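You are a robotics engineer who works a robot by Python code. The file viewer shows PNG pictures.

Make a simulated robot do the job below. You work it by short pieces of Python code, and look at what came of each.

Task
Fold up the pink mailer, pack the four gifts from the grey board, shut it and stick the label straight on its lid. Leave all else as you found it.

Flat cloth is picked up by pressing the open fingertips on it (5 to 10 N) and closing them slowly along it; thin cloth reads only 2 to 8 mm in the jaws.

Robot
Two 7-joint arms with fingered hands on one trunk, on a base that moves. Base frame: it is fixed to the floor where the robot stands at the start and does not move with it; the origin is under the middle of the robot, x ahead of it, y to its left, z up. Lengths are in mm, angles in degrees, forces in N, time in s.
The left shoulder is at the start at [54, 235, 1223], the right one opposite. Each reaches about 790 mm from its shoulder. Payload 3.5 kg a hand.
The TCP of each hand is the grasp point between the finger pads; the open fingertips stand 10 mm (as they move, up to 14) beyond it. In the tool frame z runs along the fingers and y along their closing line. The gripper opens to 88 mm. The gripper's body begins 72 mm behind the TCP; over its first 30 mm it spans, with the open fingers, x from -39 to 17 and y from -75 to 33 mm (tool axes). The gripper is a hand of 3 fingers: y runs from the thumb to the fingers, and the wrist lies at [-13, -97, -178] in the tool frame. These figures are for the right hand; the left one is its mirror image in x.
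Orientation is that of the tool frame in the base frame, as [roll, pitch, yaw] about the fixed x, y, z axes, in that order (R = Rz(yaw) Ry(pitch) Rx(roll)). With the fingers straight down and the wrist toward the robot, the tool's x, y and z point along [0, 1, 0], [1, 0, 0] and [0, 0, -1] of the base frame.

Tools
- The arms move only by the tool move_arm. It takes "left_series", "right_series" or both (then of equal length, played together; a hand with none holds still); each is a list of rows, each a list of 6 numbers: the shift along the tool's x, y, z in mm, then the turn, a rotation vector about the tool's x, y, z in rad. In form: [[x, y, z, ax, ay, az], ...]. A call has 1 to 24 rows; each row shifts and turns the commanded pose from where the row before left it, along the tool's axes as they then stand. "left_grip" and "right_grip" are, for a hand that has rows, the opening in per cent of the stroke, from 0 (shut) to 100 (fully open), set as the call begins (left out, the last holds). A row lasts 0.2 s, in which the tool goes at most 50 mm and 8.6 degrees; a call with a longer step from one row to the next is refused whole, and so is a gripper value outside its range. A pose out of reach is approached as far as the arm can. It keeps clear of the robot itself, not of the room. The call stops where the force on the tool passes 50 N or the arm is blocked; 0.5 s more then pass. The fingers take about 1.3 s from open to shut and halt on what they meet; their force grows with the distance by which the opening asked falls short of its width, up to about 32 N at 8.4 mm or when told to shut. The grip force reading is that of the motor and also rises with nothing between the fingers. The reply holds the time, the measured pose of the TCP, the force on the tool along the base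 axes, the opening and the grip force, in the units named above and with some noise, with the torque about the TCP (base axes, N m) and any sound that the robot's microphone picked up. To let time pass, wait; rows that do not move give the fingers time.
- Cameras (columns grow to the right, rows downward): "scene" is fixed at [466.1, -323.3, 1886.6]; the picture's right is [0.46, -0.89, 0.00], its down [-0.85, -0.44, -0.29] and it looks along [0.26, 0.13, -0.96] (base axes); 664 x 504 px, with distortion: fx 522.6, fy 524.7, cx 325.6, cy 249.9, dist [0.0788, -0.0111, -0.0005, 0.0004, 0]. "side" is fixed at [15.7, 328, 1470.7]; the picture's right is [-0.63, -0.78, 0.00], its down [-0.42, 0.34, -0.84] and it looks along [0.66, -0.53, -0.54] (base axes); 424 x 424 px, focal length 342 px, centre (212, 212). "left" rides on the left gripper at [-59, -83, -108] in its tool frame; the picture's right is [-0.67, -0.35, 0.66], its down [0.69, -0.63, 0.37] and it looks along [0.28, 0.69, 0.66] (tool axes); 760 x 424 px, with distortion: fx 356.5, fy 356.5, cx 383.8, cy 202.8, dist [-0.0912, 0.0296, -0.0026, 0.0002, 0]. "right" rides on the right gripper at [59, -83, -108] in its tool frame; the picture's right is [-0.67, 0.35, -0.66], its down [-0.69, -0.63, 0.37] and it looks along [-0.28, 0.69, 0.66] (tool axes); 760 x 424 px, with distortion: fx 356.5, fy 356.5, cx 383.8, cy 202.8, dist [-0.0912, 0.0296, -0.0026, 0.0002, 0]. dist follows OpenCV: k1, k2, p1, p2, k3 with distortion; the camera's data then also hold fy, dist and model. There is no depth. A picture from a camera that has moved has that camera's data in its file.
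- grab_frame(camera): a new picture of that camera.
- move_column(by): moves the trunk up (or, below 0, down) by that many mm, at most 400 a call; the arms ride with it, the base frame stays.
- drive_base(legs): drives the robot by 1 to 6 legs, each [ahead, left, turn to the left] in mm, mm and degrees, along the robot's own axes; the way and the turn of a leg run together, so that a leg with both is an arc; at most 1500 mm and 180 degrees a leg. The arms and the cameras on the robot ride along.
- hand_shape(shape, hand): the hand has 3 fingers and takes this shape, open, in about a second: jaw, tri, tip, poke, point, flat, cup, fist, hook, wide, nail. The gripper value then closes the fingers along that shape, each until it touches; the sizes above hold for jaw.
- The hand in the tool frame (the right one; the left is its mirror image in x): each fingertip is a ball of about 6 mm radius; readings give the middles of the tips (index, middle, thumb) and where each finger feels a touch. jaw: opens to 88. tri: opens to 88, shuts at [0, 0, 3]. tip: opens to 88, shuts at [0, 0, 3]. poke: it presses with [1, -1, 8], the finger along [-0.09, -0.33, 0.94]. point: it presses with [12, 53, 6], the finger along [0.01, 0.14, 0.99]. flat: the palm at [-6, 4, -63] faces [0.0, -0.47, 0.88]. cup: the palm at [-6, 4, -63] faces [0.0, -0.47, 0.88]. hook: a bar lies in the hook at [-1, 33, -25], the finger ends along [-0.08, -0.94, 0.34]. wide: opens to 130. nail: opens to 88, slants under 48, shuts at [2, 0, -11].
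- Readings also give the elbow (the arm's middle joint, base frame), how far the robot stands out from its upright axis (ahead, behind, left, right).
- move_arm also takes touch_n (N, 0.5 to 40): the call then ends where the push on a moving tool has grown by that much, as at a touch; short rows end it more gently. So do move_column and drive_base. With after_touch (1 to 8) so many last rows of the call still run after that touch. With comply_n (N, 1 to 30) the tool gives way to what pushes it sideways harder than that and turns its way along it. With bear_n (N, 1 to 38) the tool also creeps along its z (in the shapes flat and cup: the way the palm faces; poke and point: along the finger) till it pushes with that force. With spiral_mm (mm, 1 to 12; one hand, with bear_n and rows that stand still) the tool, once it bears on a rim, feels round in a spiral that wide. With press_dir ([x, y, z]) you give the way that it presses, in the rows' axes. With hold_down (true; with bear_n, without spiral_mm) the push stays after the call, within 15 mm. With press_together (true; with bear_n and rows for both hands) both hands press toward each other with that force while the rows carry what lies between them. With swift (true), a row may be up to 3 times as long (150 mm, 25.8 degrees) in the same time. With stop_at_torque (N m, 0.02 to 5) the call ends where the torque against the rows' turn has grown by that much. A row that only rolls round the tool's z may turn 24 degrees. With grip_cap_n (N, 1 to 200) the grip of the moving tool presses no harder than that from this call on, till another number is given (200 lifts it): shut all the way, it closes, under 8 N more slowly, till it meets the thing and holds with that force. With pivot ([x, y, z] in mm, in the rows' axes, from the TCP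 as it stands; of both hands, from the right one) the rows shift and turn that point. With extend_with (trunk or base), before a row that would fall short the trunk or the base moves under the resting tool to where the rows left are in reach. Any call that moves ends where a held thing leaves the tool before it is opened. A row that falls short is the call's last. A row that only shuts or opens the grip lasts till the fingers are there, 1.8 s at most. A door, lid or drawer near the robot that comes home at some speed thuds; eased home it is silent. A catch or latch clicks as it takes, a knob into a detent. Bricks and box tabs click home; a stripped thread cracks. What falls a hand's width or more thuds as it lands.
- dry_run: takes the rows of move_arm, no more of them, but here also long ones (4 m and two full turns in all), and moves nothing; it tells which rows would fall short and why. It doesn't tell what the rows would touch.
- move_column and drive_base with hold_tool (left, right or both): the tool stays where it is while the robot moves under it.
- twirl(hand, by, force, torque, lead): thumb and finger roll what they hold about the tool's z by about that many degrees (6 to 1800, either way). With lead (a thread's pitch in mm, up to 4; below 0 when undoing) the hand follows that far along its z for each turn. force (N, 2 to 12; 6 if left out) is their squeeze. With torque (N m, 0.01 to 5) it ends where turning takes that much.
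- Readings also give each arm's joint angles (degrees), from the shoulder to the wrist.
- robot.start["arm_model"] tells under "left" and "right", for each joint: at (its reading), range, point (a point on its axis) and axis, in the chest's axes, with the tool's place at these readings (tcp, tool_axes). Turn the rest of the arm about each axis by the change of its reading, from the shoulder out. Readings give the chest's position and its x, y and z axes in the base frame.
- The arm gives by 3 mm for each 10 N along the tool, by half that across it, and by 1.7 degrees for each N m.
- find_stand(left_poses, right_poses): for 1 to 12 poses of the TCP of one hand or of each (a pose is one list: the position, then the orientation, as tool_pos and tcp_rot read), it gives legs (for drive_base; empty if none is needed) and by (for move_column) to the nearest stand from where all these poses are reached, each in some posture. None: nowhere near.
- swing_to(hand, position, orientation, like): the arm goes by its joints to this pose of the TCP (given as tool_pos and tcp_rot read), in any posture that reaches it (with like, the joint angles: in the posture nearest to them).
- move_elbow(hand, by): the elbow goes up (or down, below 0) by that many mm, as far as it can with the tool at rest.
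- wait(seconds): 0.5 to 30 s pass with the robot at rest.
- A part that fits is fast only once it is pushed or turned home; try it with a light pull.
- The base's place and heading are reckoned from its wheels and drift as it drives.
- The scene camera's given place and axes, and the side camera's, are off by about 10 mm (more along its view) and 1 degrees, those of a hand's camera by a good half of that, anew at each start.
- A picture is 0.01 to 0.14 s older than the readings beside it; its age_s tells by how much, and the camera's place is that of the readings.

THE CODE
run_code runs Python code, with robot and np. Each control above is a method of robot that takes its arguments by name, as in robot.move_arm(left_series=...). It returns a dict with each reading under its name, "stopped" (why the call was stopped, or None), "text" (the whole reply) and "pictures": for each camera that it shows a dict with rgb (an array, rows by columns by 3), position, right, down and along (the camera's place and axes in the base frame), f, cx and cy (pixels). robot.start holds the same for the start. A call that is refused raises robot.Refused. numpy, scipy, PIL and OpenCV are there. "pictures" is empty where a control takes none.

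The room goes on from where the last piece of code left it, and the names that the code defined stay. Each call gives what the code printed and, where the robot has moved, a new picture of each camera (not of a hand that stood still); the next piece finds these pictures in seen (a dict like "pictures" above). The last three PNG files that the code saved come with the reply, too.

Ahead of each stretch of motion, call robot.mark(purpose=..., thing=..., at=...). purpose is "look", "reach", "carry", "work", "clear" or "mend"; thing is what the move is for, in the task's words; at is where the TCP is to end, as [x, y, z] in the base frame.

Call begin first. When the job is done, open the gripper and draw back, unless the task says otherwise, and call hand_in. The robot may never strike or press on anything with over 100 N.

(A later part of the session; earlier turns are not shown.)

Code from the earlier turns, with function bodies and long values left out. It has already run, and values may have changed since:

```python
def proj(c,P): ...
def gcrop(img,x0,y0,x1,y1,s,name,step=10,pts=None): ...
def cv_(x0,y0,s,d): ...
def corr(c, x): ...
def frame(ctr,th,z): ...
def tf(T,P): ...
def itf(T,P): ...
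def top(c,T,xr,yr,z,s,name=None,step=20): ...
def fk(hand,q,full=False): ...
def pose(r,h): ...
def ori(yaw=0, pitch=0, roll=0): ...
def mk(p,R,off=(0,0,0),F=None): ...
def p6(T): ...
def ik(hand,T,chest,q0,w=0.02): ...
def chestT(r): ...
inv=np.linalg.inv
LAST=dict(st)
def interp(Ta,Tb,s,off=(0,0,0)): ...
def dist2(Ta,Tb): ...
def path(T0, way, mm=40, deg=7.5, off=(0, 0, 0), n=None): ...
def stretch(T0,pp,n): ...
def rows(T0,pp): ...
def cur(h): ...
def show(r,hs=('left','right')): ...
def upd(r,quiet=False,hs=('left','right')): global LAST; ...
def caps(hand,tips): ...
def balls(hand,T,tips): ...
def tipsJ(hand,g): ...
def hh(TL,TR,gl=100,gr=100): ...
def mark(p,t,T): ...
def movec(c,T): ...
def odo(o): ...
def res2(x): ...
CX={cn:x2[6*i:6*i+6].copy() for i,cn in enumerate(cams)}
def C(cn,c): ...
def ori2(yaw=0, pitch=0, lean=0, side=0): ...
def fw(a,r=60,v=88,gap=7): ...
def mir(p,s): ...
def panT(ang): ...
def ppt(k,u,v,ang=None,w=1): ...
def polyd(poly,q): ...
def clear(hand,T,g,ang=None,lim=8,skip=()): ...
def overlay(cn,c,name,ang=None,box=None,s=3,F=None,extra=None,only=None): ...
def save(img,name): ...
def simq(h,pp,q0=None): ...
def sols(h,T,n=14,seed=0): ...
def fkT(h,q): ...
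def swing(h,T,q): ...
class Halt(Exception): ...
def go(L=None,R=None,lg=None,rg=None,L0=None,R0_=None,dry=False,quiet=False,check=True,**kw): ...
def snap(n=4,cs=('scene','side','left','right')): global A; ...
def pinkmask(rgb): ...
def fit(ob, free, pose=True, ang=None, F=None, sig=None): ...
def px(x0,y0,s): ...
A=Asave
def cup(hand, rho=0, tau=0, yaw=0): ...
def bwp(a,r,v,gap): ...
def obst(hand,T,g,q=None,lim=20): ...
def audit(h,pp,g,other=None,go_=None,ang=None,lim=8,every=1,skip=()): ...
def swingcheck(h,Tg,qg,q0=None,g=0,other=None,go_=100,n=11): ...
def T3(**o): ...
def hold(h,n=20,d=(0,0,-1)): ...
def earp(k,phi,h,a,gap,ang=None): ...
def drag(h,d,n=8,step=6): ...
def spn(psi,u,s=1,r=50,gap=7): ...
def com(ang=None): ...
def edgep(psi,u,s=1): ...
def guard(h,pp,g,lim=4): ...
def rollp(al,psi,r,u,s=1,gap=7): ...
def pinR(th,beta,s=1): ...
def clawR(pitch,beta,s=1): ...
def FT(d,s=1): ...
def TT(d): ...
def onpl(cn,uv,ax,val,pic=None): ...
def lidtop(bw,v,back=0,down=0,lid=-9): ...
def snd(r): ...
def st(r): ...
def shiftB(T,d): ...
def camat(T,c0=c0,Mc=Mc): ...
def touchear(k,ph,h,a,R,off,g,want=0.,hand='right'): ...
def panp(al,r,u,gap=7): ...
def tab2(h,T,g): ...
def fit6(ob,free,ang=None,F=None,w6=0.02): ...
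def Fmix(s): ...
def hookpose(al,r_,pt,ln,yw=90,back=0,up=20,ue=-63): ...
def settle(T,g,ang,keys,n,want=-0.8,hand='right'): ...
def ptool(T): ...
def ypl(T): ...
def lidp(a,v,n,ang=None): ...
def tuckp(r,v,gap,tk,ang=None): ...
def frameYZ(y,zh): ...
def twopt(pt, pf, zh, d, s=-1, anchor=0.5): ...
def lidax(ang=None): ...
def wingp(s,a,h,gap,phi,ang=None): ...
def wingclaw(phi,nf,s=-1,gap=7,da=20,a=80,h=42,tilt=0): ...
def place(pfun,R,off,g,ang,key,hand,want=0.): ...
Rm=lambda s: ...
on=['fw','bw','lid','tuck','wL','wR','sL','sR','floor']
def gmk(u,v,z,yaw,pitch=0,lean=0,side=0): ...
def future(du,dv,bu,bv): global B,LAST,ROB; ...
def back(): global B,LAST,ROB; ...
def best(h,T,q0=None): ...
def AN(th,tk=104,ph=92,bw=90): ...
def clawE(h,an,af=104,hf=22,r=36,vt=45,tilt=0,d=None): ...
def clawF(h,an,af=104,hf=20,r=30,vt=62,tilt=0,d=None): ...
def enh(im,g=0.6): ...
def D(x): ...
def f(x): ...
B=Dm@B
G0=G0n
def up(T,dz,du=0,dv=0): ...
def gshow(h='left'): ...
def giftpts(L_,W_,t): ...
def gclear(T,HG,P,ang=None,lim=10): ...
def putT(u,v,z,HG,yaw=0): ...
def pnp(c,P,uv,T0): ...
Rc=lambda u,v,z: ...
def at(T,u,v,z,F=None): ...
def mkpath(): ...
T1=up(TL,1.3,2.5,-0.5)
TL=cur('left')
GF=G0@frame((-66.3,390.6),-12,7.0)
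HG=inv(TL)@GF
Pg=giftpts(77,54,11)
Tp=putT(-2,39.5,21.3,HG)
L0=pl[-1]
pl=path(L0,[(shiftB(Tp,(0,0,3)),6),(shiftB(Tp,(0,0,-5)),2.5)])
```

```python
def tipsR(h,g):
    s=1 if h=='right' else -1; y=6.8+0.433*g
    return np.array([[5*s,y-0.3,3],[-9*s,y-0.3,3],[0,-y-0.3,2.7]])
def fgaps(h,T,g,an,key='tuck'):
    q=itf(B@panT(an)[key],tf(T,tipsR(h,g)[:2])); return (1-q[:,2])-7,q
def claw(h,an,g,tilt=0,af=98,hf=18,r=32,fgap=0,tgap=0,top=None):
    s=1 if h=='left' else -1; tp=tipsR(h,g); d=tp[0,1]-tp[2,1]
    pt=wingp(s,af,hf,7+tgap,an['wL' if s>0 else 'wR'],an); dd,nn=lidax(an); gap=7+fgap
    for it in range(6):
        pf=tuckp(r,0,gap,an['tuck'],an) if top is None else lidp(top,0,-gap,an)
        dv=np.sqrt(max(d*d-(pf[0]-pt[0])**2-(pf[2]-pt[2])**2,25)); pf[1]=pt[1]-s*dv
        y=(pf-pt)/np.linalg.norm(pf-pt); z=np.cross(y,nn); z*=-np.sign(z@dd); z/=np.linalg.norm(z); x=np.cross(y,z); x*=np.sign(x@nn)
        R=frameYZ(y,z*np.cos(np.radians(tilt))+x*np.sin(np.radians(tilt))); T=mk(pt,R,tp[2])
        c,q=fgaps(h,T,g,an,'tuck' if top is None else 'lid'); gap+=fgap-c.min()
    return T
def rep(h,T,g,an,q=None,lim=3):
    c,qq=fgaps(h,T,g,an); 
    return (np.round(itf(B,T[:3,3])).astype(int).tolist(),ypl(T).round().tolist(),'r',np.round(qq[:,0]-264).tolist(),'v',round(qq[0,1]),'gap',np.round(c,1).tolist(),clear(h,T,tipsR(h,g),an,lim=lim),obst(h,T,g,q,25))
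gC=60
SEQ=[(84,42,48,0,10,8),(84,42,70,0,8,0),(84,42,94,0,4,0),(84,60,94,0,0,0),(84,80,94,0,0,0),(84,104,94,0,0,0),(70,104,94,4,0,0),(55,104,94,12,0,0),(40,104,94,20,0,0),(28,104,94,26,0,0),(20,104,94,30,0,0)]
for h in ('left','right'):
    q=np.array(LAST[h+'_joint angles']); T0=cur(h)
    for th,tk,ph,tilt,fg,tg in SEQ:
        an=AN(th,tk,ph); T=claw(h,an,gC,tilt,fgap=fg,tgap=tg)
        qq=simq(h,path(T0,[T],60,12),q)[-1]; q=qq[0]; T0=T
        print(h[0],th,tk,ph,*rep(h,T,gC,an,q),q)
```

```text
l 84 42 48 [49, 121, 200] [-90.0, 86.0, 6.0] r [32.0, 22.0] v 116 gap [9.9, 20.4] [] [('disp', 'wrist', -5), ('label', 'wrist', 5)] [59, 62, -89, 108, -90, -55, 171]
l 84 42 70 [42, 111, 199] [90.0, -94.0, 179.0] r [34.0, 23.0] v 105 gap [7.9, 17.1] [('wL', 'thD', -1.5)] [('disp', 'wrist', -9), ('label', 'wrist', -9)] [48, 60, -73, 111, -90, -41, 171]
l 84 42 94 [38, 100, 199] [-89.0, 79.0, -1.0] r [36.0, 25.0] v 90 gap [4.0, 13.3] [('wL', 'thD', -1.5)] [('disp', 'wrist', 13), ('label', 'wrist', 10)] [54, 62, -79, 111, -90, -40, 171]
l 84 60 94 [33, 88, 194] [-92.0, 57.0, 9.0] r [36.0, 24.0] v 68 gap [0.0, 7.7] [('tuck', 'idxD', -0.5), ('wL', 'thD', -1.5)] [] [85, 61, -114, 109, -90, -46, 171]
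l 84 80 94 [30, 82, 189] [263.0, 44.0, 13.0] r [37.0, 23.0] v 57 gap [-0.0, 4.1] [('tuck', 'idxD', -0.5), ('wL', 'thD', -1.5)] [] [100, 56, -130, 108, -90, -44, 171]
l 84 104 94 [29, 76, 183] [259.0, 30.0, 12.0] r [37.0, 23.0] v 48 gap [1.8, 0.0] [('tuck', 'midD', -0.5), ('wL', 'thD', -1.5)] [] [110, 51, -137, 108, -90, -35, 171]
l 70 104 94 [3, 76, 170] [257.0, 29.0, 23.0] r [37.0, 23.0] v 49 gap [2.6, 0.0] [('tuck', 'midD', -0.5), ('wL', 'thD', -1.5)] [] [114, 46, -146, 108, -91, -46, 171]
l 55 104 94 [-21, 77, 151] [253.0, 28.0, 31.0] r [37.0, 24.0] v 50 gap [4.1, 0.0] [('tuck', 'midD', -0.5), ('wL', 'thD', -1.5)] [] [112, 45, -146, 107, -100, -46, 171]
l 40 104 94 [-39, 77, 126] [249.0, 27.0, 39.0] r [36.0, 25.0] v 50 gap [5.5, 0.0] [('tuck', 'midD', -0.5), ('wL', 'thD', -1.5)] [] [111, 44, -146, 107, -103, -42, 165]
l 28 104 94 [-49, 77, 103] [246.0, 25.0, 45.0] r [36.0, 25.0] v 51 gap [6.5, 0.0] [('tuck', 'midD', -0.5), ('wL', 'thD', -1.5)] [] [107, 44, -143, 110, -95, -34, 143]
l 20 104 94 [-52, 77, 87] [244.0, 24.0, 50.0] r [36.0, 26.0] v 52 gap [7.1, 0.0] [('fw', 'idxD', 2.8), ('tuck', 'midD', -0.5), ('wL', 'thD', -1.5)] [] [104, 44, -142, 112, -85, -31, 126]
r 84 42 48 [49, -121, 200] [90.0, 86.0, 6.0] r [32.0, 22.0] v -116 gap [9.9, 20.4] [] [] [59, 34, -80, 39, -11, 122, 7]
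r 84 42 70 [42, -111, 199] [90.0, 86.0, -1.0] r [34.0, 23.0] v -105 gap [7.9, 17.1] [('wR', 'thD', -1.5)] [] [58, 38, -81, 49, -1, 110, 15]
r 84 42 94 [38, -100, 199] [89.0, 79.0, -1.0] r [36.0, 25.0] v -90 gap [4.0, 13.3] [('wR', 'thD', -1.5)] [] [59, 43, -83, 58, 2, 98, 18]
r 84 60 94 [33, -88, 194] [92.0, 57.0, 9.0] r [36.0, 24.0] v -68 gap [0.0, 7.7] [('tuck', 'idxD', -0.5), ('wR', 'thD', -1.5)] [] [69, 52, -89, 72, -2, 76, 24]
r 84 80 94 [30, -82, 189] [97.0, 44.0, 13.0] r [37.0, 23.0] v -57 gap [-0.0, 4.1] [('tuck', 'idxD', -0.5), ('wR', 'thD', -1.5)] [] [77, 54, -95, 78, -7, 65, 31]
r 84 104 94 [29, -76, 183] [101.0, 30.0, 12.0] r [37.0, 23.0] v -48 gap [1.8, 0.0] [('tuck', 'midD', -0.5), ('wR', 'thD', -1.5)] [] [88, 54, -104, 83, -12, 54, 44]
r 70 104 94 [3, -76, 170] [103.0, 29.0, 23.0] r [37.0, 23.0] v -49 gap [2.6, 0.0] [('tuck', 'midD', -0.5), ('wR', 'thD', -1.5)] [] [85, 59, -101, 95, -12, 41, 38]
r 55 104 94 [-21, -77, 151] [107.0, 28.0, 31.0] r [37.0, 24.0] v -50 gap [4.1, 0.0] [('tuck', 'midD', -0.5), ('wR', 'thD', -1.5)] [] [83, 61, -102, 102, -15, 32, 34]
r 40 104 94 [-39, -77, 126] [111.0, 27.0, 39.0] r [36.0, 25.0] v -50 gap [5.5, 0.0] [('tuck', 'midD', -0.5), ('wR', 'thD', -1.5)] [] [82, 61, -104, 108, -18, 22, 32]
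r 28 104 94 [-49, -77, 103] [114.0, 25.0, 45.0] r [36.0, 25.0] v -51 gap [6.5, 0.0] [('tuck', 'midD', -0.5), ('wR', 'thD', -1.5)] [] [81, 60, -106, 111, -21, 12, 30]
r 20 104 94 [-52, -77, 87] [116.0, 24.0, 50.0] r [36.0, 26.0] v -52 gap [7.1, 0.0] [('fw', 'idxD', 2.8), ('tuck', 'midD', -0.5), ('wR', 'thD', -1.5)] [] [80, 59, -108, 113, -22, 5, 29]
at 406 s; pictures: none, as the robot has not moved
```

```python
gC=70; TH0=84
FOLD=[(42,48),(46,62),(54,76),(66,88),(80,94),(92,94),(104,94)]
PRE={h:claw(h,AN(TH0,42,49),gC,0,af=100,fgap=9,tgap=8) for h in ('left','right')}
TL=cur('left')
SL=shiftB(PRE['left'],(-6,62,6))
wl=[(shiftB(TL,(-1,0,3)),5),(shiftB(TL,(-3,0,17)),15),(at(TL,-12,42,82),48),(mk((-45,70,125),ori2(-24,0,0)),48),(mk((-60,130,165),ori2(-62,4,4)),48),(mk((-25,165,198),ori2(-88,26,8)),48),(SL,45),(PRE['left'],25)]
pl=[TL]+path(TL,wl,48,8.5); print(len(pl))
audit('left',pl,gC,lim=12)
pr=path(cur('right'),[(shiftB(PRE['right'],(-4,-45,4)),20),(PRE['right'],16)],20,5); print(len(pr))
audit('right',pr,gC,lim=12)
for h,p in (('left',pl),('right',pr)):
    q=simq(h,p)[-1][0]; T0=p[-1]
    for th,tk,ph,tilt in [(TH0,a,b,0) for a,b in FOLD]+[(70,104,94,4),(55,104,94,12),(40,104,94,20),(28,104,94,26),(20,104,94,30)]:
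        an=AN(th,tk,ph); T=claw(h,an,gC,tilt,af=100)
        qq=simq(h,path(T0,[T],60,12),q)[-1]; q=qq[0]; T0=T
        print(h[0],th,tk,ph,*rep(h,T,gC,an,q),q, hh(T,claw('right',an,gC,tilt,af=100),gC,gC)[0] if h=='left' else '')
```

```text
25
0 [0, 40, 38] [('bw', 'midP', 9.6), ('lid', 'midP', 9.6)] []  [83, 31, -105, 101, 55, -78, 134] 0.0 [-120, 292, 371]
1 [-1, 40, 41] [('bw', 'midP', 10.7), ('lid', 'midP', 10.2)] []  [83, 32, -104, 102, 55, -79, 134] 0.0 [-120, 293, 373]
2 [-3, 40, 55] [('lid', 'midP', 10.8)] []  [84, 33, -104, 104, 57, -80, 135] 0.0 [-119, 296, 383]
3 [-12, 42, 82] [] []  [87, 35, -103, 109, 61, -83, 136] 0.0 [-119, 303, 403]
4 [-23, 51, 96] [] []  [89, 40, -104, 115, 57, -78, 129] 0.0 [-124, 326, 418]
5 [-34, 61, 111] [] []  [90, 45, -104, 120, 54, -71, 120] 0.0 [-132, 347, 433]
6 [-45, 70, 125] [] []  [92, 50, -105, 124, 52, -64, 111] 0.0 [-142, 368, 449]
7 [-48, 82, 133] [] []  [93, 55, -107, 126, 47, -56, 102] 0.0 [-155, 388, 459]
8 [-51, 94, 141] [] []  [94, 60, -108, 127, 43, -47, 92] 0.0 [-168, 406, 469]
9 [-54, 106, 149] [] []  [96, 64, -111, 128, 41, -37, 82] 0.0 [-182, 420, 482]
10 [-57, 118, 157] [] []  [100, 67, -116, 127, 39, -26, 72] 0.0 [-194, 429, 499]
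11 [-60, 130, 165] [] []  [106, 69, -124, 126, 36, -14, 62] 0.0 [-203, 430, 520]
12 [-53, 137, 172] [] []  [106, 71, -126, 123, 30, -3, 56] 0.0 [-211, 438, 521]
13 [-46, 144, 178] [] []  [106, 72, -127, 120, 24, 9, 51] 0.0 [-217, 444, 520]
14 [-39, 151, 185] [] []  [105, 73, -127, 115, 18, 21, 46] 0.0 [-220, 448, 515]
15 [-32, 158, 191] [] []  [102, 73, -126, 110, 13, 33, 41] 0.0 [-220, 451, 509]
16 [-25, 165, 198] [] []  [100, 73, -124, 104, 8, 44, 35] 0.0 [-217, 451, 501]
17 [-12, 166, 200] [] []  [94, 71, -120, 97, 9, 55, 29] 0.0 [-210, 451, 479]
18 [2, 166, 202] [] []  [89, 68, -116, 90, 9, 66, 23] 0.0 [-201, 447, 457]
19 [15, 167, 205] [] []  [84, 65, -113, 81, 7, 78, 18] 0.0 [-191, 439, 433]
20 [28, 167, 207] [] []  [79, 60, -109, 72, 5, 89, 14] 0.0 [-181, 427, 407]
21 [41, 168, 209] [] []  [75, 54, -106, 61, 3, 102, 10] 0.0 [-171, 409, 378]
22 [43, 147, 207] [] []  [75, 53, -106, 62, 5, 99, 11] 0.0 [-166, 402, 377]
23 [45, 126, 205] [] []  [76, 51, -106, 63, 7, 95, 12] 0.0 [-160, 393, 375]
24 [47, 106, 203] [('tuck', 'idxD', 9.2), ('wL', 'thD', 7.4)] []  [76, 49, -105, 63, 9, 92, 12] 0.0 [-155, 384, 372]
11
0 [5, -184, 202] [] []  [84, 72, -100, 91, -18, 60, 41] 0.0 [-212, -465, 451]
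1 [10, -179, 203] [] []  [80, 70, -98, 87, -15, 65, 37] 0.0 [-208, -462, 438]
2 [16, -174, 203] [] []  [77, 68, -96, 84, -13, 69, 33] 0.0 [-203, -458, 424]
3 [21, -169, 204] [] []  [75, 66, -94, 80, -11, 73, 30] 0.0 [-199, -454, 409]
4 [27, -165, 205] [] []  [72, 63, -92, 76, -9, 78, 27] 0.0 [-194, -447, 394]
5 [32, -160, 206] [] []  [70, 61, -90, 72, -8, 83, 25] 0.0 [-189, -440, 379]
6 [38, -155, 206] [] []  [68, 58, -89, 68, -7, 88, 22] 0.0 [-185, -431, 364]
7 [43, -151, 207] [] []  [66, 54, -87, 63, -7, 93, 20] 0.0 [-180, -420, 349]
8 [45, -136, 206] [] []  [66, 53, -87, 64, -5, 90, 21] 0.0 [-177, -415, 347]
9 [46, -121, 204] [('tuck', 'idxD', 11.0)] []  [67, 51, -87, 64, -4, 88, 22] 0.0 [-173, -408, 345]
10 [47, -106, 203] [('tuck', 'idxD', 9.2), ('wR', 'thD', 8.7)] []  [67, 50, -87, 64, -3, 86, 22] 0.0 [-169, -402, 343]
l 84 42 48 [42, 95, 200] [268.0, 54.0, 9.0] r [35.0, 26.0] v 71 gap [0.0, 10.8] [('tuck', 'idxD', -0.5), ('wL', 'thD', -1.5)] [] [81, 51, -109, 71, 10, 80, 17] 127
l 84 46 62 [39, 91, 199] [-91.0, 52.0, 8.0] r [35.0, 26.0] v 66 gap [0.0, 10.0] [('tuck', 'idxD', -0.5), ('wL', 'thD', -1.5)] [] [82, 52, -109, 74, 12, 77, 18] 119
l 84 54 76 [35, 86, 197] [268.0, 49.0, 8.0] r [36.0, 25.0] v 60 gap [0.0, 8.7] [('tuck', 'idxD', -0.5), ('wL', 'thD', -1.5)] [] [84, 53, -111, 76, 12, 72, 20] 105
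l 84 66 88 [32, 80, 194] [266.0, 43.0, 10.0] r [36.0, 24.0] v 51 gap [0.0, 6.6] [('tuck', 'idxD', -0.5), ('wL', 'thD', -1.5)] [] [88, 53, -113, 79, 11, 66, 23] 87
l 84 80 94 [29, 75, 190] [263.0, 36.0, 11.0] r [37.0, 23.0] v 44 gap [-0.0, 3.6] [('tuck', 'idxD', -0.5), ('wL', 'thD', -1.5)] [] [93, 52, -116, 82, 9, 60, 27] 71
l 84 92 94 [29, 72, 187] [261.0, 29.0, 11.0] r [37.0, 23.0] v 40 gap [-0.0, 0.8] [('tuck', 'idxD', -0.5), ('wL', 'thD', -1.5)] [] [98, 51, -120, 83, 7, 55, 32] 62
l 84 104 94 [29, 71, 184] [260.0, 24.0, 11.0] r [37.0, 23.0] v 37 gap [2.2, 0.0] [('tuck', 'midD', -0.5), ('wL', 'thD', -1.5)] [] [102, 49, -123, 84, 6, 52, 36] 57
l 70 104 94 [2, 71, 172] [258.0, 24.0, 21.0] r [37.0, 24.0] v 38 gap [3.1, 0.0] [('tuck', 'midD', -0.5), ('wL', 'thD', -1.5)] [] [99, 55, -119, 97, 8, 36, 29] 57
l 55 104 94 [-22, 71, 152] [254.0, 23.0, 29.0] r [37.0, 24.0] v 39 gap [4.7, 0.0] [('tuck', 'midD', -0.5), ('wL', 'thD', -1.5)] [] [96, 58, -117, 105, 7, 25, 24] 57
l 40 104 94 [-40, 71, 127] [251.0, 21.0, 36.0] r [36.0, 25.0] v 39 gap [6.2, 0.0] [('tuck', 'midD', -0.5), ('wL', 'thD', -1.5)] [] [91, 59, -114, 111, 5, 13, 20] 57
l 28 104 94 [-50, 71, 104] [249.0, 20.0, 43.0] r [36.0, 25.0] v 40 gap [7.2, 0.0] [('tuck', 'midD', -0.5), ('wL', 'thD', -1.5)] [] [85, 59, -111, 114, 3, 3, 17] 56
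l 20 104 94 [-54, 71, 87] [247.0, 19.0, 47.0] r [36.0, 26.0] v 40 gap [7.8, 0.0] [('fw', 'idxD', 2.9), ('tuck', 'midD', -0.5), ('wL', 'thD', -1.5)] [] [81, 58, -110, 115, 1, -4, 15] 54
r 84 42 48 [42, -95, 200] [92.0, 54.0, 9.0] r [35.0, 26.0] v -71 gap [0.0, 10.8] [('tuck', 'idxD', -0.5), ('wR', 'thD', -1.5)] [] [71, 53, -90, 72, -3, 74, 28] 
r 84 46 62 [39, -91, 199] [91.0, 52.0, 8.0] r [35.0, 26.0] v -66 gap [0.0, 10.0] [('tuck', 'idxD', -0.5), ('wR', 'thD', -1.5)] [] [72, 54, -90, 75, -2, 70, 30] 
r 84 54 76 [35, -86, 197] [92.0, 49.0, 8.0] r [36.0, 25.0] v -60 gap [0.0, 8.7] [('tuck', 'idxD', -0.5), ('wR', 'thD', -1.5)] [] [74, 55, -92, 77, -2, 66, 32] 
r 84 66 88 [32, -80, 194] [94.0, 43.0, 10.0] r [36.0, 24.0] v -51 gap [0.0, 6.6] [('tuck', 'idxD', -0.5), ('wR', 'thD', -1.5)] [] [78, 55, -95, 80, -4, 61, 35] 
r 84 80 94 [29, -75, 190] [97.0, 36.0, 11.0] r [37.0, 23.0] v -44 gap [-0.0, 3.6] [('tuck', 'idxD', -0.5), ('wR', 'thD', -1.5)] [] [83, 55, -99, 83, -7, 56, 40] 
r 84 92 94 [29, -72, 187] [99.0, 29.0, 11.0] r [37.0, 23.0] v -40 gap [-0.0, 0.8] [('tuck', 'idxD', -0.5), ('wR', 'thD', -1.5)] [] [89, 54, -104, 84, -10, 51, 46] 
r 84 104 94 [29, -71, 184] [100.0, 24.0, 11.0] r [37.0, 23.0] v -37 gap [2.2, 0.0] [('tuck', 'midD', -0.5), ('wR', 'thD', -1.5)] [] [93, 53, -108, 85, -12, 49, 50] 
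r 70 104 94 [2, -71, 172] [102.0, 24.0, 21.0] r [37.0, 24.0] v -38 gap [3.1, 0.0] [('tuck', 'midD', -0.5), ('wR', 'thD', -1.5)] [] [90, 58, -106, 98, -12, 34, 46] 
r 55 104 94 [-22, -71, 152] [106.0, 23.0, 29.0] r [37.0, 24.0] v -39 gap [4.7, 0.0] [('tuck', 'midD', -0.5), ('wR', 'thD', -1.5)] [] [88, 60, -106, 106, -14, 24, 43] 
r 40 104 94 [-40, -71, 127] [109.0, 21.0, 36.0] r [36.0, 25.0] v -39 gap [6.2, 0.0] [('tuck', 'midD', -0.5), ('wR', 'thD', -1.5)] [] [86, 60, -108, 112, -17, 12, 41] 
r 28 104 94 [-50, -71, 104] [111.0, 20.0, 43.0] r [36.0, 25.0] v -40 gap [7.2, 0.0] [('tuck', 'midD', -0.5), ('wR', 'thD', -1.5)] [] [84, 59, -110, 115, -19, 2, 39] 
r 20 104 94 [-54, -71, 87] [113.0, 19.0, 47.0] r [36.0, 26.0] v -40 gap [7.8, 0.0] [('fw', 'idxD', 2.9), ('tuck', 'midD', -0.5), ('wR', 'thD', -1.5)] [] [83, 57, -112, 116, -20, -5, 38]
at 406 s; pictures: none, as the robot has not moved
```

```python
wl[-1]=(PRE['left'],33)
pl=[TL]+path(TL,wl,48,8.5); print(len(pl))
pr=path(cur('right'),[(shiftB(PRE['right'],(-4,-45,4)),20),(PRE['right'],16)],20,5)
pr=[cur('right')]*(len(pl)-len(pr))+pr
print(min(hh(a,b,gC,gC)[0] for a,b in zip(pl,pr)))
guard('left',pl,gC)
mark('reach','lid of the pink mailer',PRE['left'])
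r=go(L=pl,R=pr,lg=gC,rg=gC)
snap(4)
overlay('left',A['left'],'a.png',s=2,only=on)
overlay('right',A['right'],'b.png',s=2,only=on)
overlay('scene',A['scene'],'c.png',box=(270,170,460,340),s=6,only=on)
```

```text
24
127
t 411.9 stopped None
left tcpB [ 47.4 108.6 201. ] F [-0.1  0.3  0.1] w 63.2 ff 0.1 tipsB [[37.4, 88.5, 231.1], [52.6, 88.4, 232.9], [53.1, 123.9, 165.9]] q [77.0, 50.0, -107.0, 65.0, 10.0, 92.0, 11.0] elb [596.0, 124.0, 1177.0]
right tcpB [  47.9 -104.8  203.3] F [-0.4 -0.2 -0.8] w 61.9 ff 0.0 tipsB [[38.5, -85.2, 233.6], [52.3, -83.7, 234.9], [53.2, -119.6, 168.7]] q [66.0, 50.0, -86.0, 66.0, -4.0, 84.0, 23.0] elb [584.0, -670.0, 1142.0]
  > left joints allow a turn about the tool's z of: [360.0, -220.0]
  > right joints allow a turn about the tool's z of: [80.0, -360.0]
at 412 s; pictures: scene, right, left, side, a.png, b.png, c.png
```

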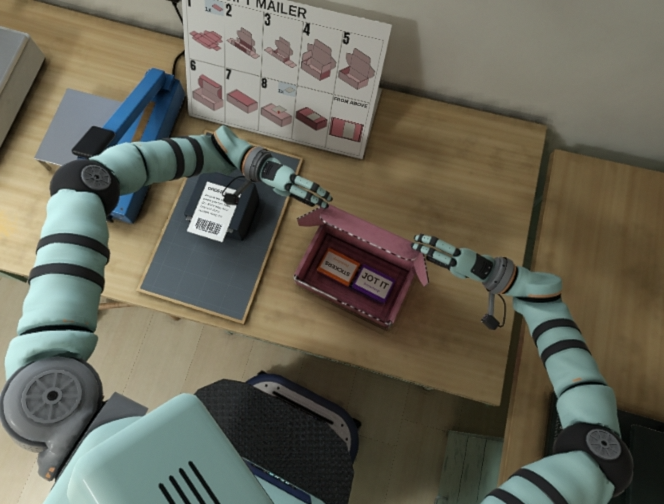

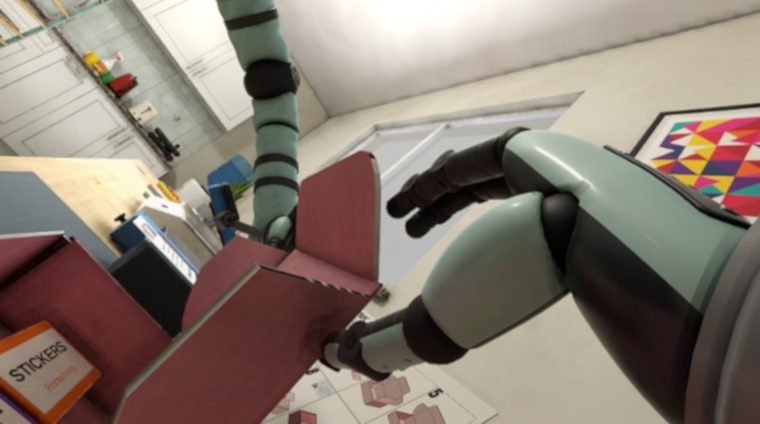

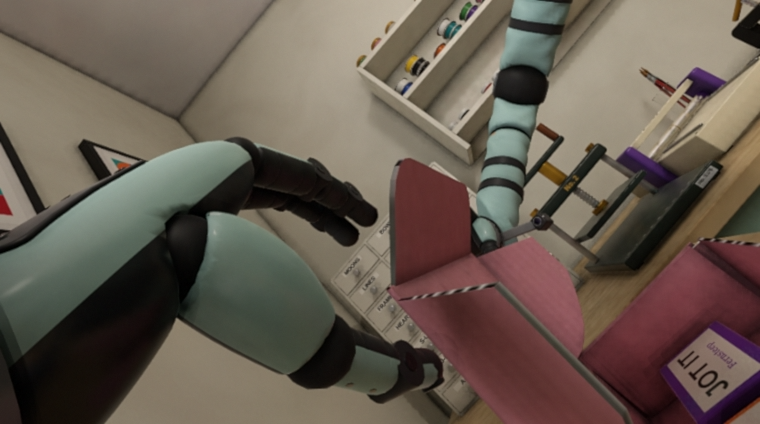

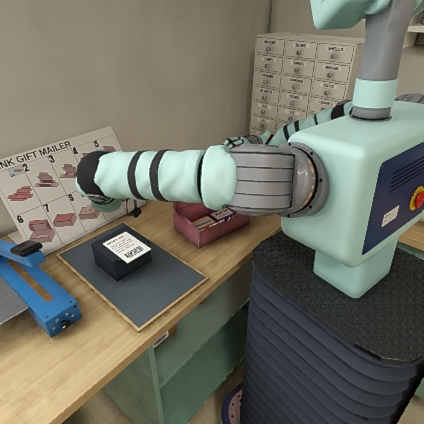

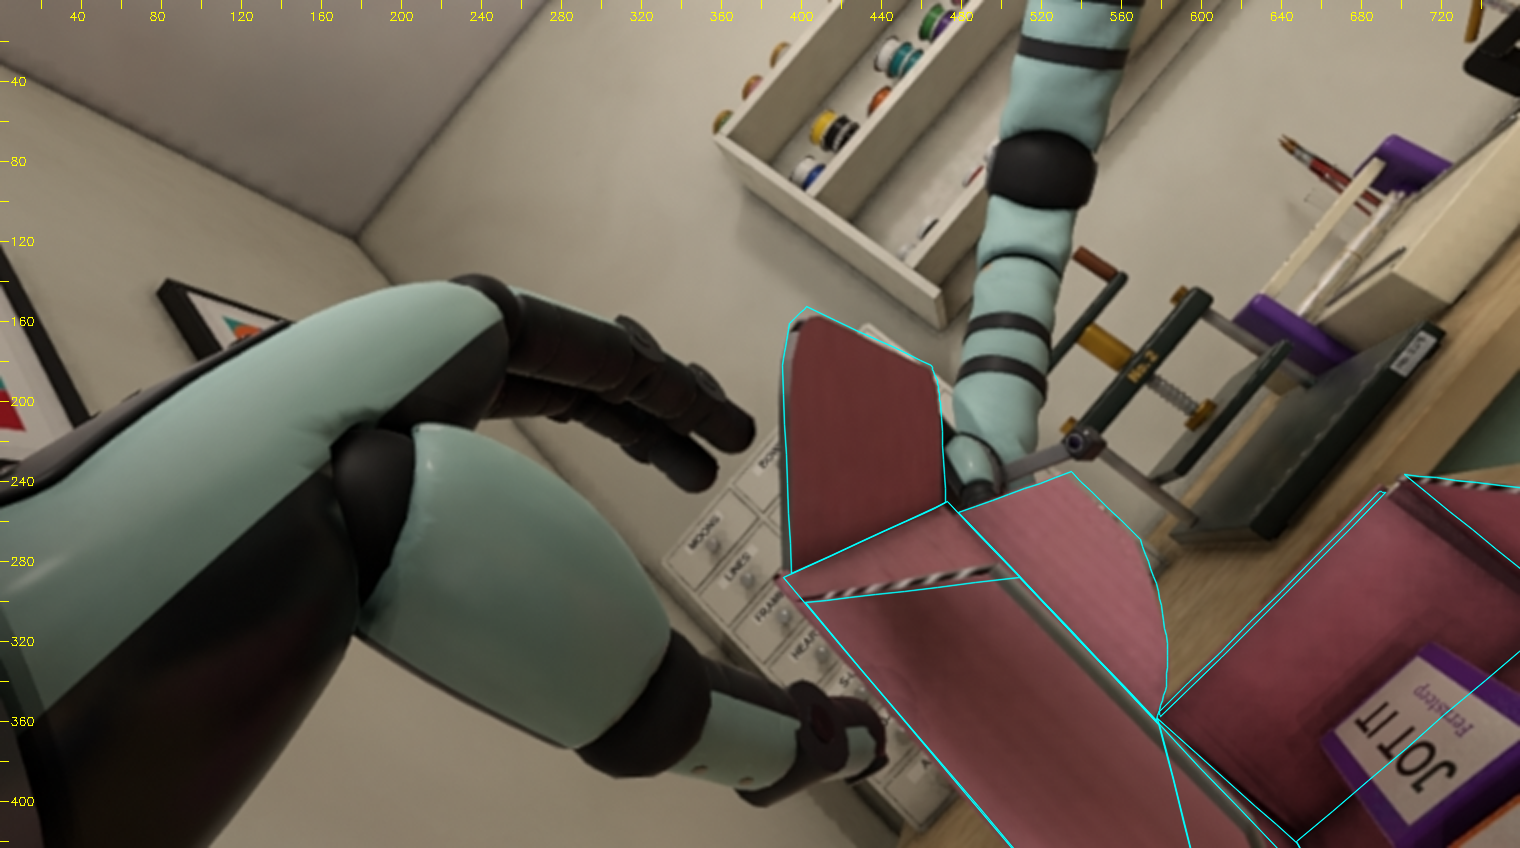

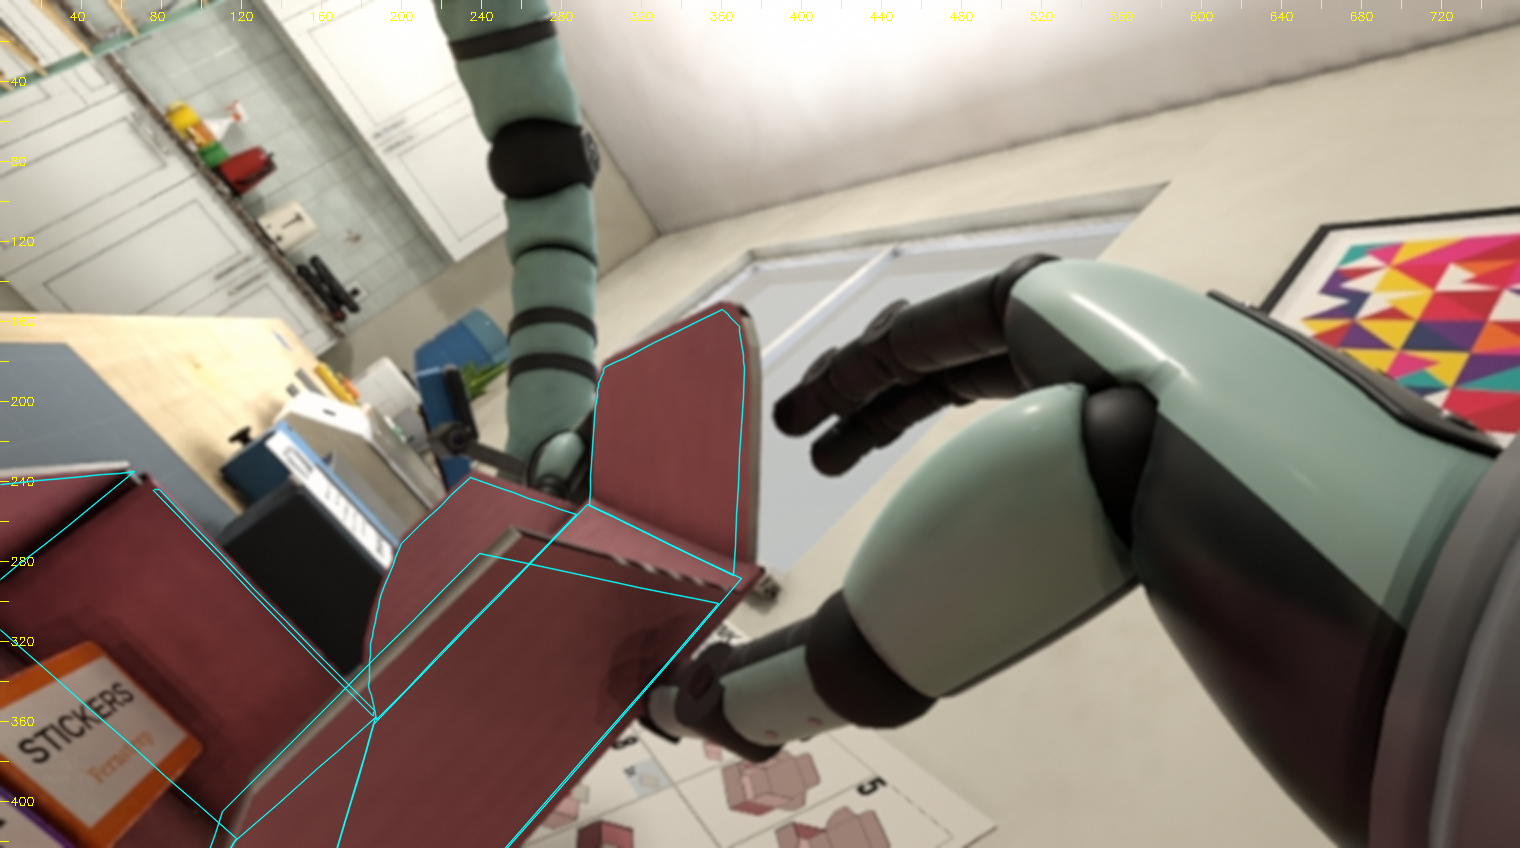

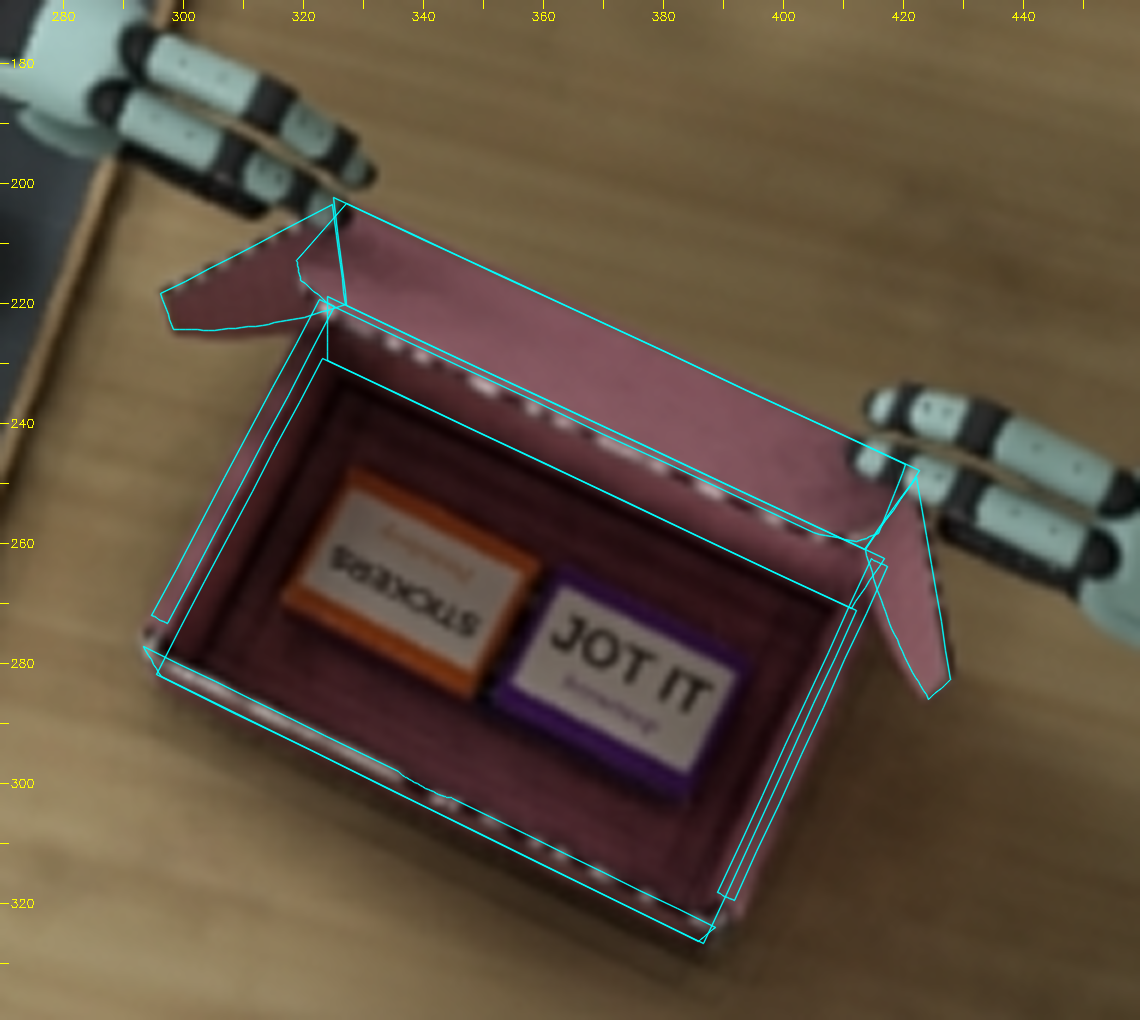

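```python
obL=[('left','lid',(264,97.5,0),(388,287)),('left','wL',(236,157,1),(496,284)),('left','lid',(264,-95,2),(472,251)),('left','wR',(236,-157),(535,237)),('left','lid',(135.5,-97.5,2),(578,358)),('left','fw',(-135,-104),(701,238)),('left','tuck',(326,76,1),(406,157)),('left','wL',(192,157,1),(630,415))]
obR=[('right','lid',(264,-97.5,0),(382,285)),('right','wR',(236,-157,1),(258,265)),('right','lid',(264,95,2),(295,249)),('right','wL',(236,157),(236,235)),('right','fw',(-135,104),(64,232)),('right','tuck',(326,-76,1),(363,151)),('right','wR',(192,-157,1),(124,396))]
obS=[('scene','fw',(-135,104),(294.5,277)),('scene','fw',(-135,-104),(388,324)),('scene','wL',(236,157),(297,218)),('scene','wL',(192,157),(298.5,225)),('scene','lid',(264,97,0),(325.5,203)),('scene','lid',(264,-97,0),(421,246.5)),('scene','tuck',(326,76),(324,221)),('scene','tuck',(326,-76),(405,258)),('scene','floor',(-67,-105,0),(387,329)),('scene','wR',(236,-157),(428,282)),
('side','floor',(-67.5,107,0),(198,247.5)),('side','floor',(-67.5,-107,0),(249,222.5)),('side','fw',(-135,104),(199,230))]
an,Fn=fit(obL+obR+obS,['bw','lid','tuck','wL','wR','fw'])
aL,FL=fit6(obL,['wL'],ang=an,F=Fn,w6=0.05); aR,FR=fit6(obR,['wR'],ang=an,F=Fn,w6=0.05)
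for nm,F_,s in (('L',FL,1),('R',FR,-1)):
    p=wingp(s,100,18,0,50,an); print(nm,'offset at thumb',np.round(itf(Fn,tf(F_,p))-p,1))
for h in ('left','right'):
    c=C(h,A[h]); tp=tf(cur(h),LAST[h+'_fingertips']); uv=proj(c,tp); print(h,np.round(uv,1).tolist())
    gcrop(A[h]['rgb'],300,170,470,410,4,h[0]+'.png',pts=uv)
```

```text
shift [-3.9 -1.1  0.5] {'bw': np.float64(91.9), 'lid': np.float64(0.9), 'tuck': np.float64(46.9), 'wL': np.float64(45.7), 'wR': np.float64(53.0), 'fw': np.float64(87.0)} res [[-0.3, 2.1], [0.5, 0.2], [-0.5, 0.5], [-1.7, -1.3], [2.8, -0.2], [-0.1, -0.4], [-0.5, -1.1], [2.1, -0.0], [-2.4, 5.1], [-2.8, 4.3], [-0.2, 1.5], [0.8, 0.9], [0.2, 1.3], [-0.7, 3.3], [-3.3, -0.1], [-0.2, 1.3], [1.2, -0.1], [-0.8, -0.6], [-0.9, -0.6], [0.7, -1.6], [2.8, -0.6], [1.2, 0.1], [0.7, 0.2], [-1.1, -0.6], [0.9, -0.1], [1.0, 0.9], [0.2, 0.7], [0.8, 0.0]]
pose [ 2.  -0.9 -0.3  0.1 -0.7 -0. ] {'wL': 45.4} res [[0.0, 1.2], [-0.1, 0.1], [-0.3, 0.3], [-1.5, -1.2], [2.2, -0.0], [-0.0, 0.7], [0.5, -1.3], [-0.1, -0.2]]
pose [ 0.6 -2.8  1.9 -0.3 -0.9  0. ] {'wR': 51.1} res [[-0.4, 0.9], [0.9, 0.8], [0.1, -0.3], [0.8, -0.3], [-0.5, 0.9], [-0.1, -1.0], [-0.4, -0.9]]
L offset at thumb [ 0.1 -1.3  0.4]
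R offset at thumb [-1.9 -2.   3.1]
left [[366.4, 213.2], [345.8, 235.1], [425.4, 371.4]]
right [[398.3, 212.9], [414.6, 233.1], [335.7, 360.3]]
at 412 s; pictures: l.png, r.png
```

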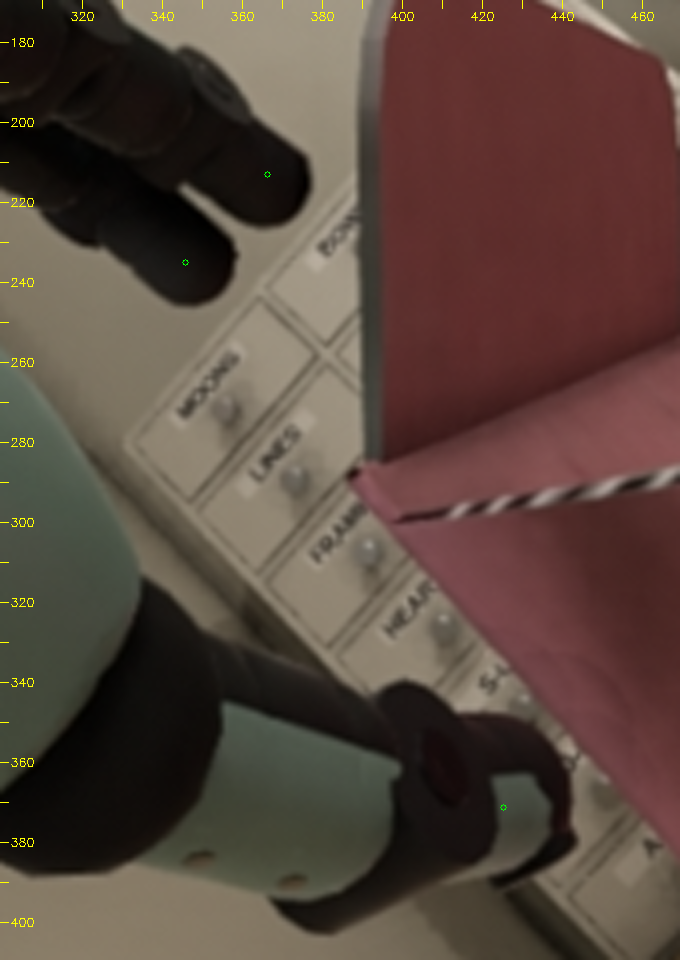

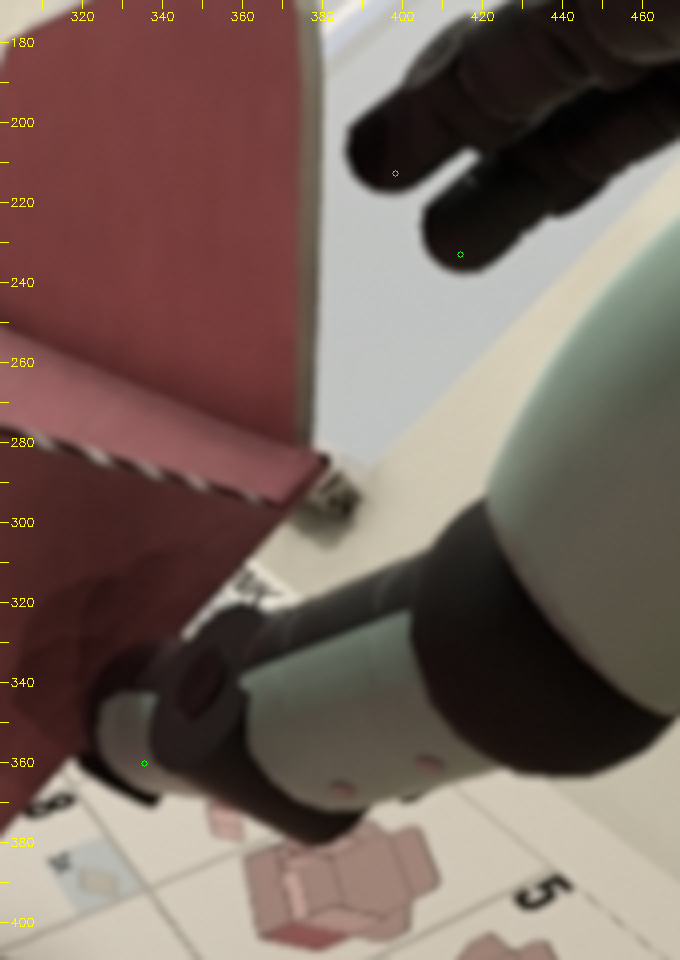

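```python
print({k:np.round(v,3) for k,v in CX.items()})
CX['right']=CX['right']+np.array([-0.2,3.3,0,0,0,0])
c=C('right',A['right']); print(np.round(proj(c,tf(cur('right'),LAST['right_fingertips'])),1).tolist())
an,Fn=fit(obL+obR+obS,['bw','lid','tuck','wL','wR','fw'])
aL,FL=fit6(obL,['wL'],ang=an,F=Fn,w6=0.05); aR,FR=fit6(obR,['wR'],ang=an,F=Fn,w6=0.05)
for nm,F_,s in (('L',FL,1),('R',FR,-1)):
    p=wingp(s,100,18,0,50,an); print(nm,'offset at thumb',np.round(itf(Fn,tf(F_,p))-p,1))
print('lid top in old B',np.round(itf(B,tf(Fn,np.array([lidp(128.5,97.5,0,an),lidp(128.5,-97.5,0,an),lidp(0,0,0,an)]))),1).tolist(),'old',np.round(lidp(128.5,97.5,0),1),np.round(lidp(0,0,0),1))
```

```text
{'scene': array([ 0.83 , -5.662, -1.941,  0.006,  0.014,  0.008]), 'side': array([ 5.355e+00, -2.595e+00,  7.791e+00, -8.000e-03, -0.000e+00,
       -6.000e-03]), 'left': array([ 2.067e+00, -2.349e+00,  3.352e+00,  2.000e-03, -2.000e-03,
        3.000e-03]), 'right': array([-0.74 , -0.521, -0.035,  0.008, -0.006, -0.011])}
[[398.8, 206.1], [415.1, 226.5], [336.2, 351.2]]
shift [-3.  -1.4  0.3] {'bw': np.float64(91.6), 'lid': np.float64(1.7), 'tuck': np.float64(46.6), 'wL': np.float64(46.7), 'wR': np.float64(50.2), 'fw': np.float64(86.6)} res [[-0.4, 2.5], [1.1, 0.6], [-0.4, 0.5], [-2.2, -0.5], [2.3, 0.1], [-0.2, -0.2], [-0.5, -0.6], [1.5, 0.2], [-2.0, 1.4], [-0.4, 2.0], [0.1, 0.0], [0.8, -0.5], [0.7, -0.4], [-0.6, -0.1], [-1.7, -0.5], [0.0, 0.9], [1.3, -0.2], [-0.3, -0.4], [-0.2, -0.5], [1.1, -1.7], [3.1, -0.5], [1.4, -0.0], [0.9, 0.4], [-1.0, -0.9], [2.6, -0.4], [0.7, 0.6], [0.1, 0.6], [0.7, -0.1]]
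pose [ 0.8 -0.4 -0.   0.2 -0.4  0.1] {'wL': 45.6} res [[-0.0, 1.1], [0.1, 0.0], [-0.1, 0.2], [-1.9, -0.5], [2.1, 0.1], [-0.0, 0.3], [0.4, -1.5], [-0.3, -0.1]]
pose [ 2.  -2.6 -0.  -0.3 -0.6  0.1] {'wR': 51.3} res [[-0.4, 0.7], [0.6, 0.7], [0.1, -0.1], [0.5, -0.3], [-0.3, 0.7], [-0.0, -1.0], [-0.3, -0.8]]
L offset at thumb [-0.6 -0.9  0.6]
R offset at thumb [ 0.4 -1.5  1.1]
lid top in old B [[53.8, 96.4, 198.3], [54.8, -98.6, 198.3], [61.7, -1.0, 70.0]] old [ 51.7  97.5 197.8] [65.4  0.  70. ]
at 412 s; pictures: none, as the robot has not moved
```

```python
B=Fn@frame((1,-1.1),0,0); ANG=an
BW=91.3; TH0=86.5
def AN(th,tk=104,ph=94,bw=None): 
    bw=BW if bw is None else bw
    return {**ANG,'bw':bw,'lid':180-bw-th,'tuck':tk,'wL':ph,'wR':ph}
FOLD=[(46,48),(49,62),(56,76),(67,88),(80,94),(92,94),(104,94)]
W={h:[claw(h,AN(TH0,a,b),gC,0,af=100,hf=19) for a,b in FOLD] for h in ('left','right')}
pl=[interp(cur('left'),W['left'][0],0.6)]+W['left']; pr=[interp(cur('right'),W['right'][0],0.6)]+W['right']
pl=stretch(cur('left'),pl,14); pr=stretch(cur('right'),pr,14)
mark('work','wings and tuck flap of the lid',W['left'][-1])
r=go(L=pl,R=pr)
for h in ('left','right'): print(h,'want',np.round(itf(B,W[h][-1][:3,3]),1),np.round(itf(B,tf(W[h][-1],tipsR(h,gC))),1).tolist())
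snap(3)
an=AN(TH0)
overlay('left',A['left'],'a.png',ang=an,s=2,only=on)
overlay('right',A['right'],'b.png',ang=an,s=2,only=on)
overlay('scene',A['scene'],'c.png',ang=an,box=(270,170,460,340),s=6,only=on)
```

```text
t 415.2 stopped None
left tcpB [ 30.   71.4 188. ] F [-1.   6.5  6.7] w 62.7 ff 0.1 tipsB [[17.0, 38.2, 199.1], [30.3, 34.1, 200.8], [38.7, 105.3, 171.2]] q [103.0, 49.0, -125.0, 84.0, 9.0, 54.0, 37.0] elb [612.0, 85.0, 1296.0]
right tcpB [ 31.9 -73.1 189.6] F [-0.5 -7.   3.7] w 62.0 ff 0.0 tipsB [[19.7, -39.6, 200.7], [33.0, -35.5, 203.3], [40.6, -107.8, 172.4]] q [92.0, 53.0, -107.0, 84.0, -12.0, 51.0, 52.0] elb [603.0, -646.0, 1257.0]
  > left_touch: [[-4.9, 34.5, 7.5], [12.3, 38.3, 8.4], [-0.7, -34.8, 3.8]]
  > right_touch: [[5.0, 34.7, 7.6], [-13.4, 38.7, 8.5], [0.0, -35.0, 4.4]]
  > left joints allow a turn about the tool's z of: [250.0, -150.0]
  > right joints allow a turn about the tool's z of: [210.0, -360.0]
left want [ 31.5  70.6 185.4] [[19.1, 37.1, 196.0], [32.7, 34.7, 197.9], [39.4, 103.2, 168.6]]
right want [ 31.5 -70.6 185.4] [[19.1, -37.1, 196.0], [32.7, -34.7, 197.9], [39.4, -103.2, 168.6]]
at 415 s; pictures: scene, right, left, side, a.png, b.png, c.png
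```

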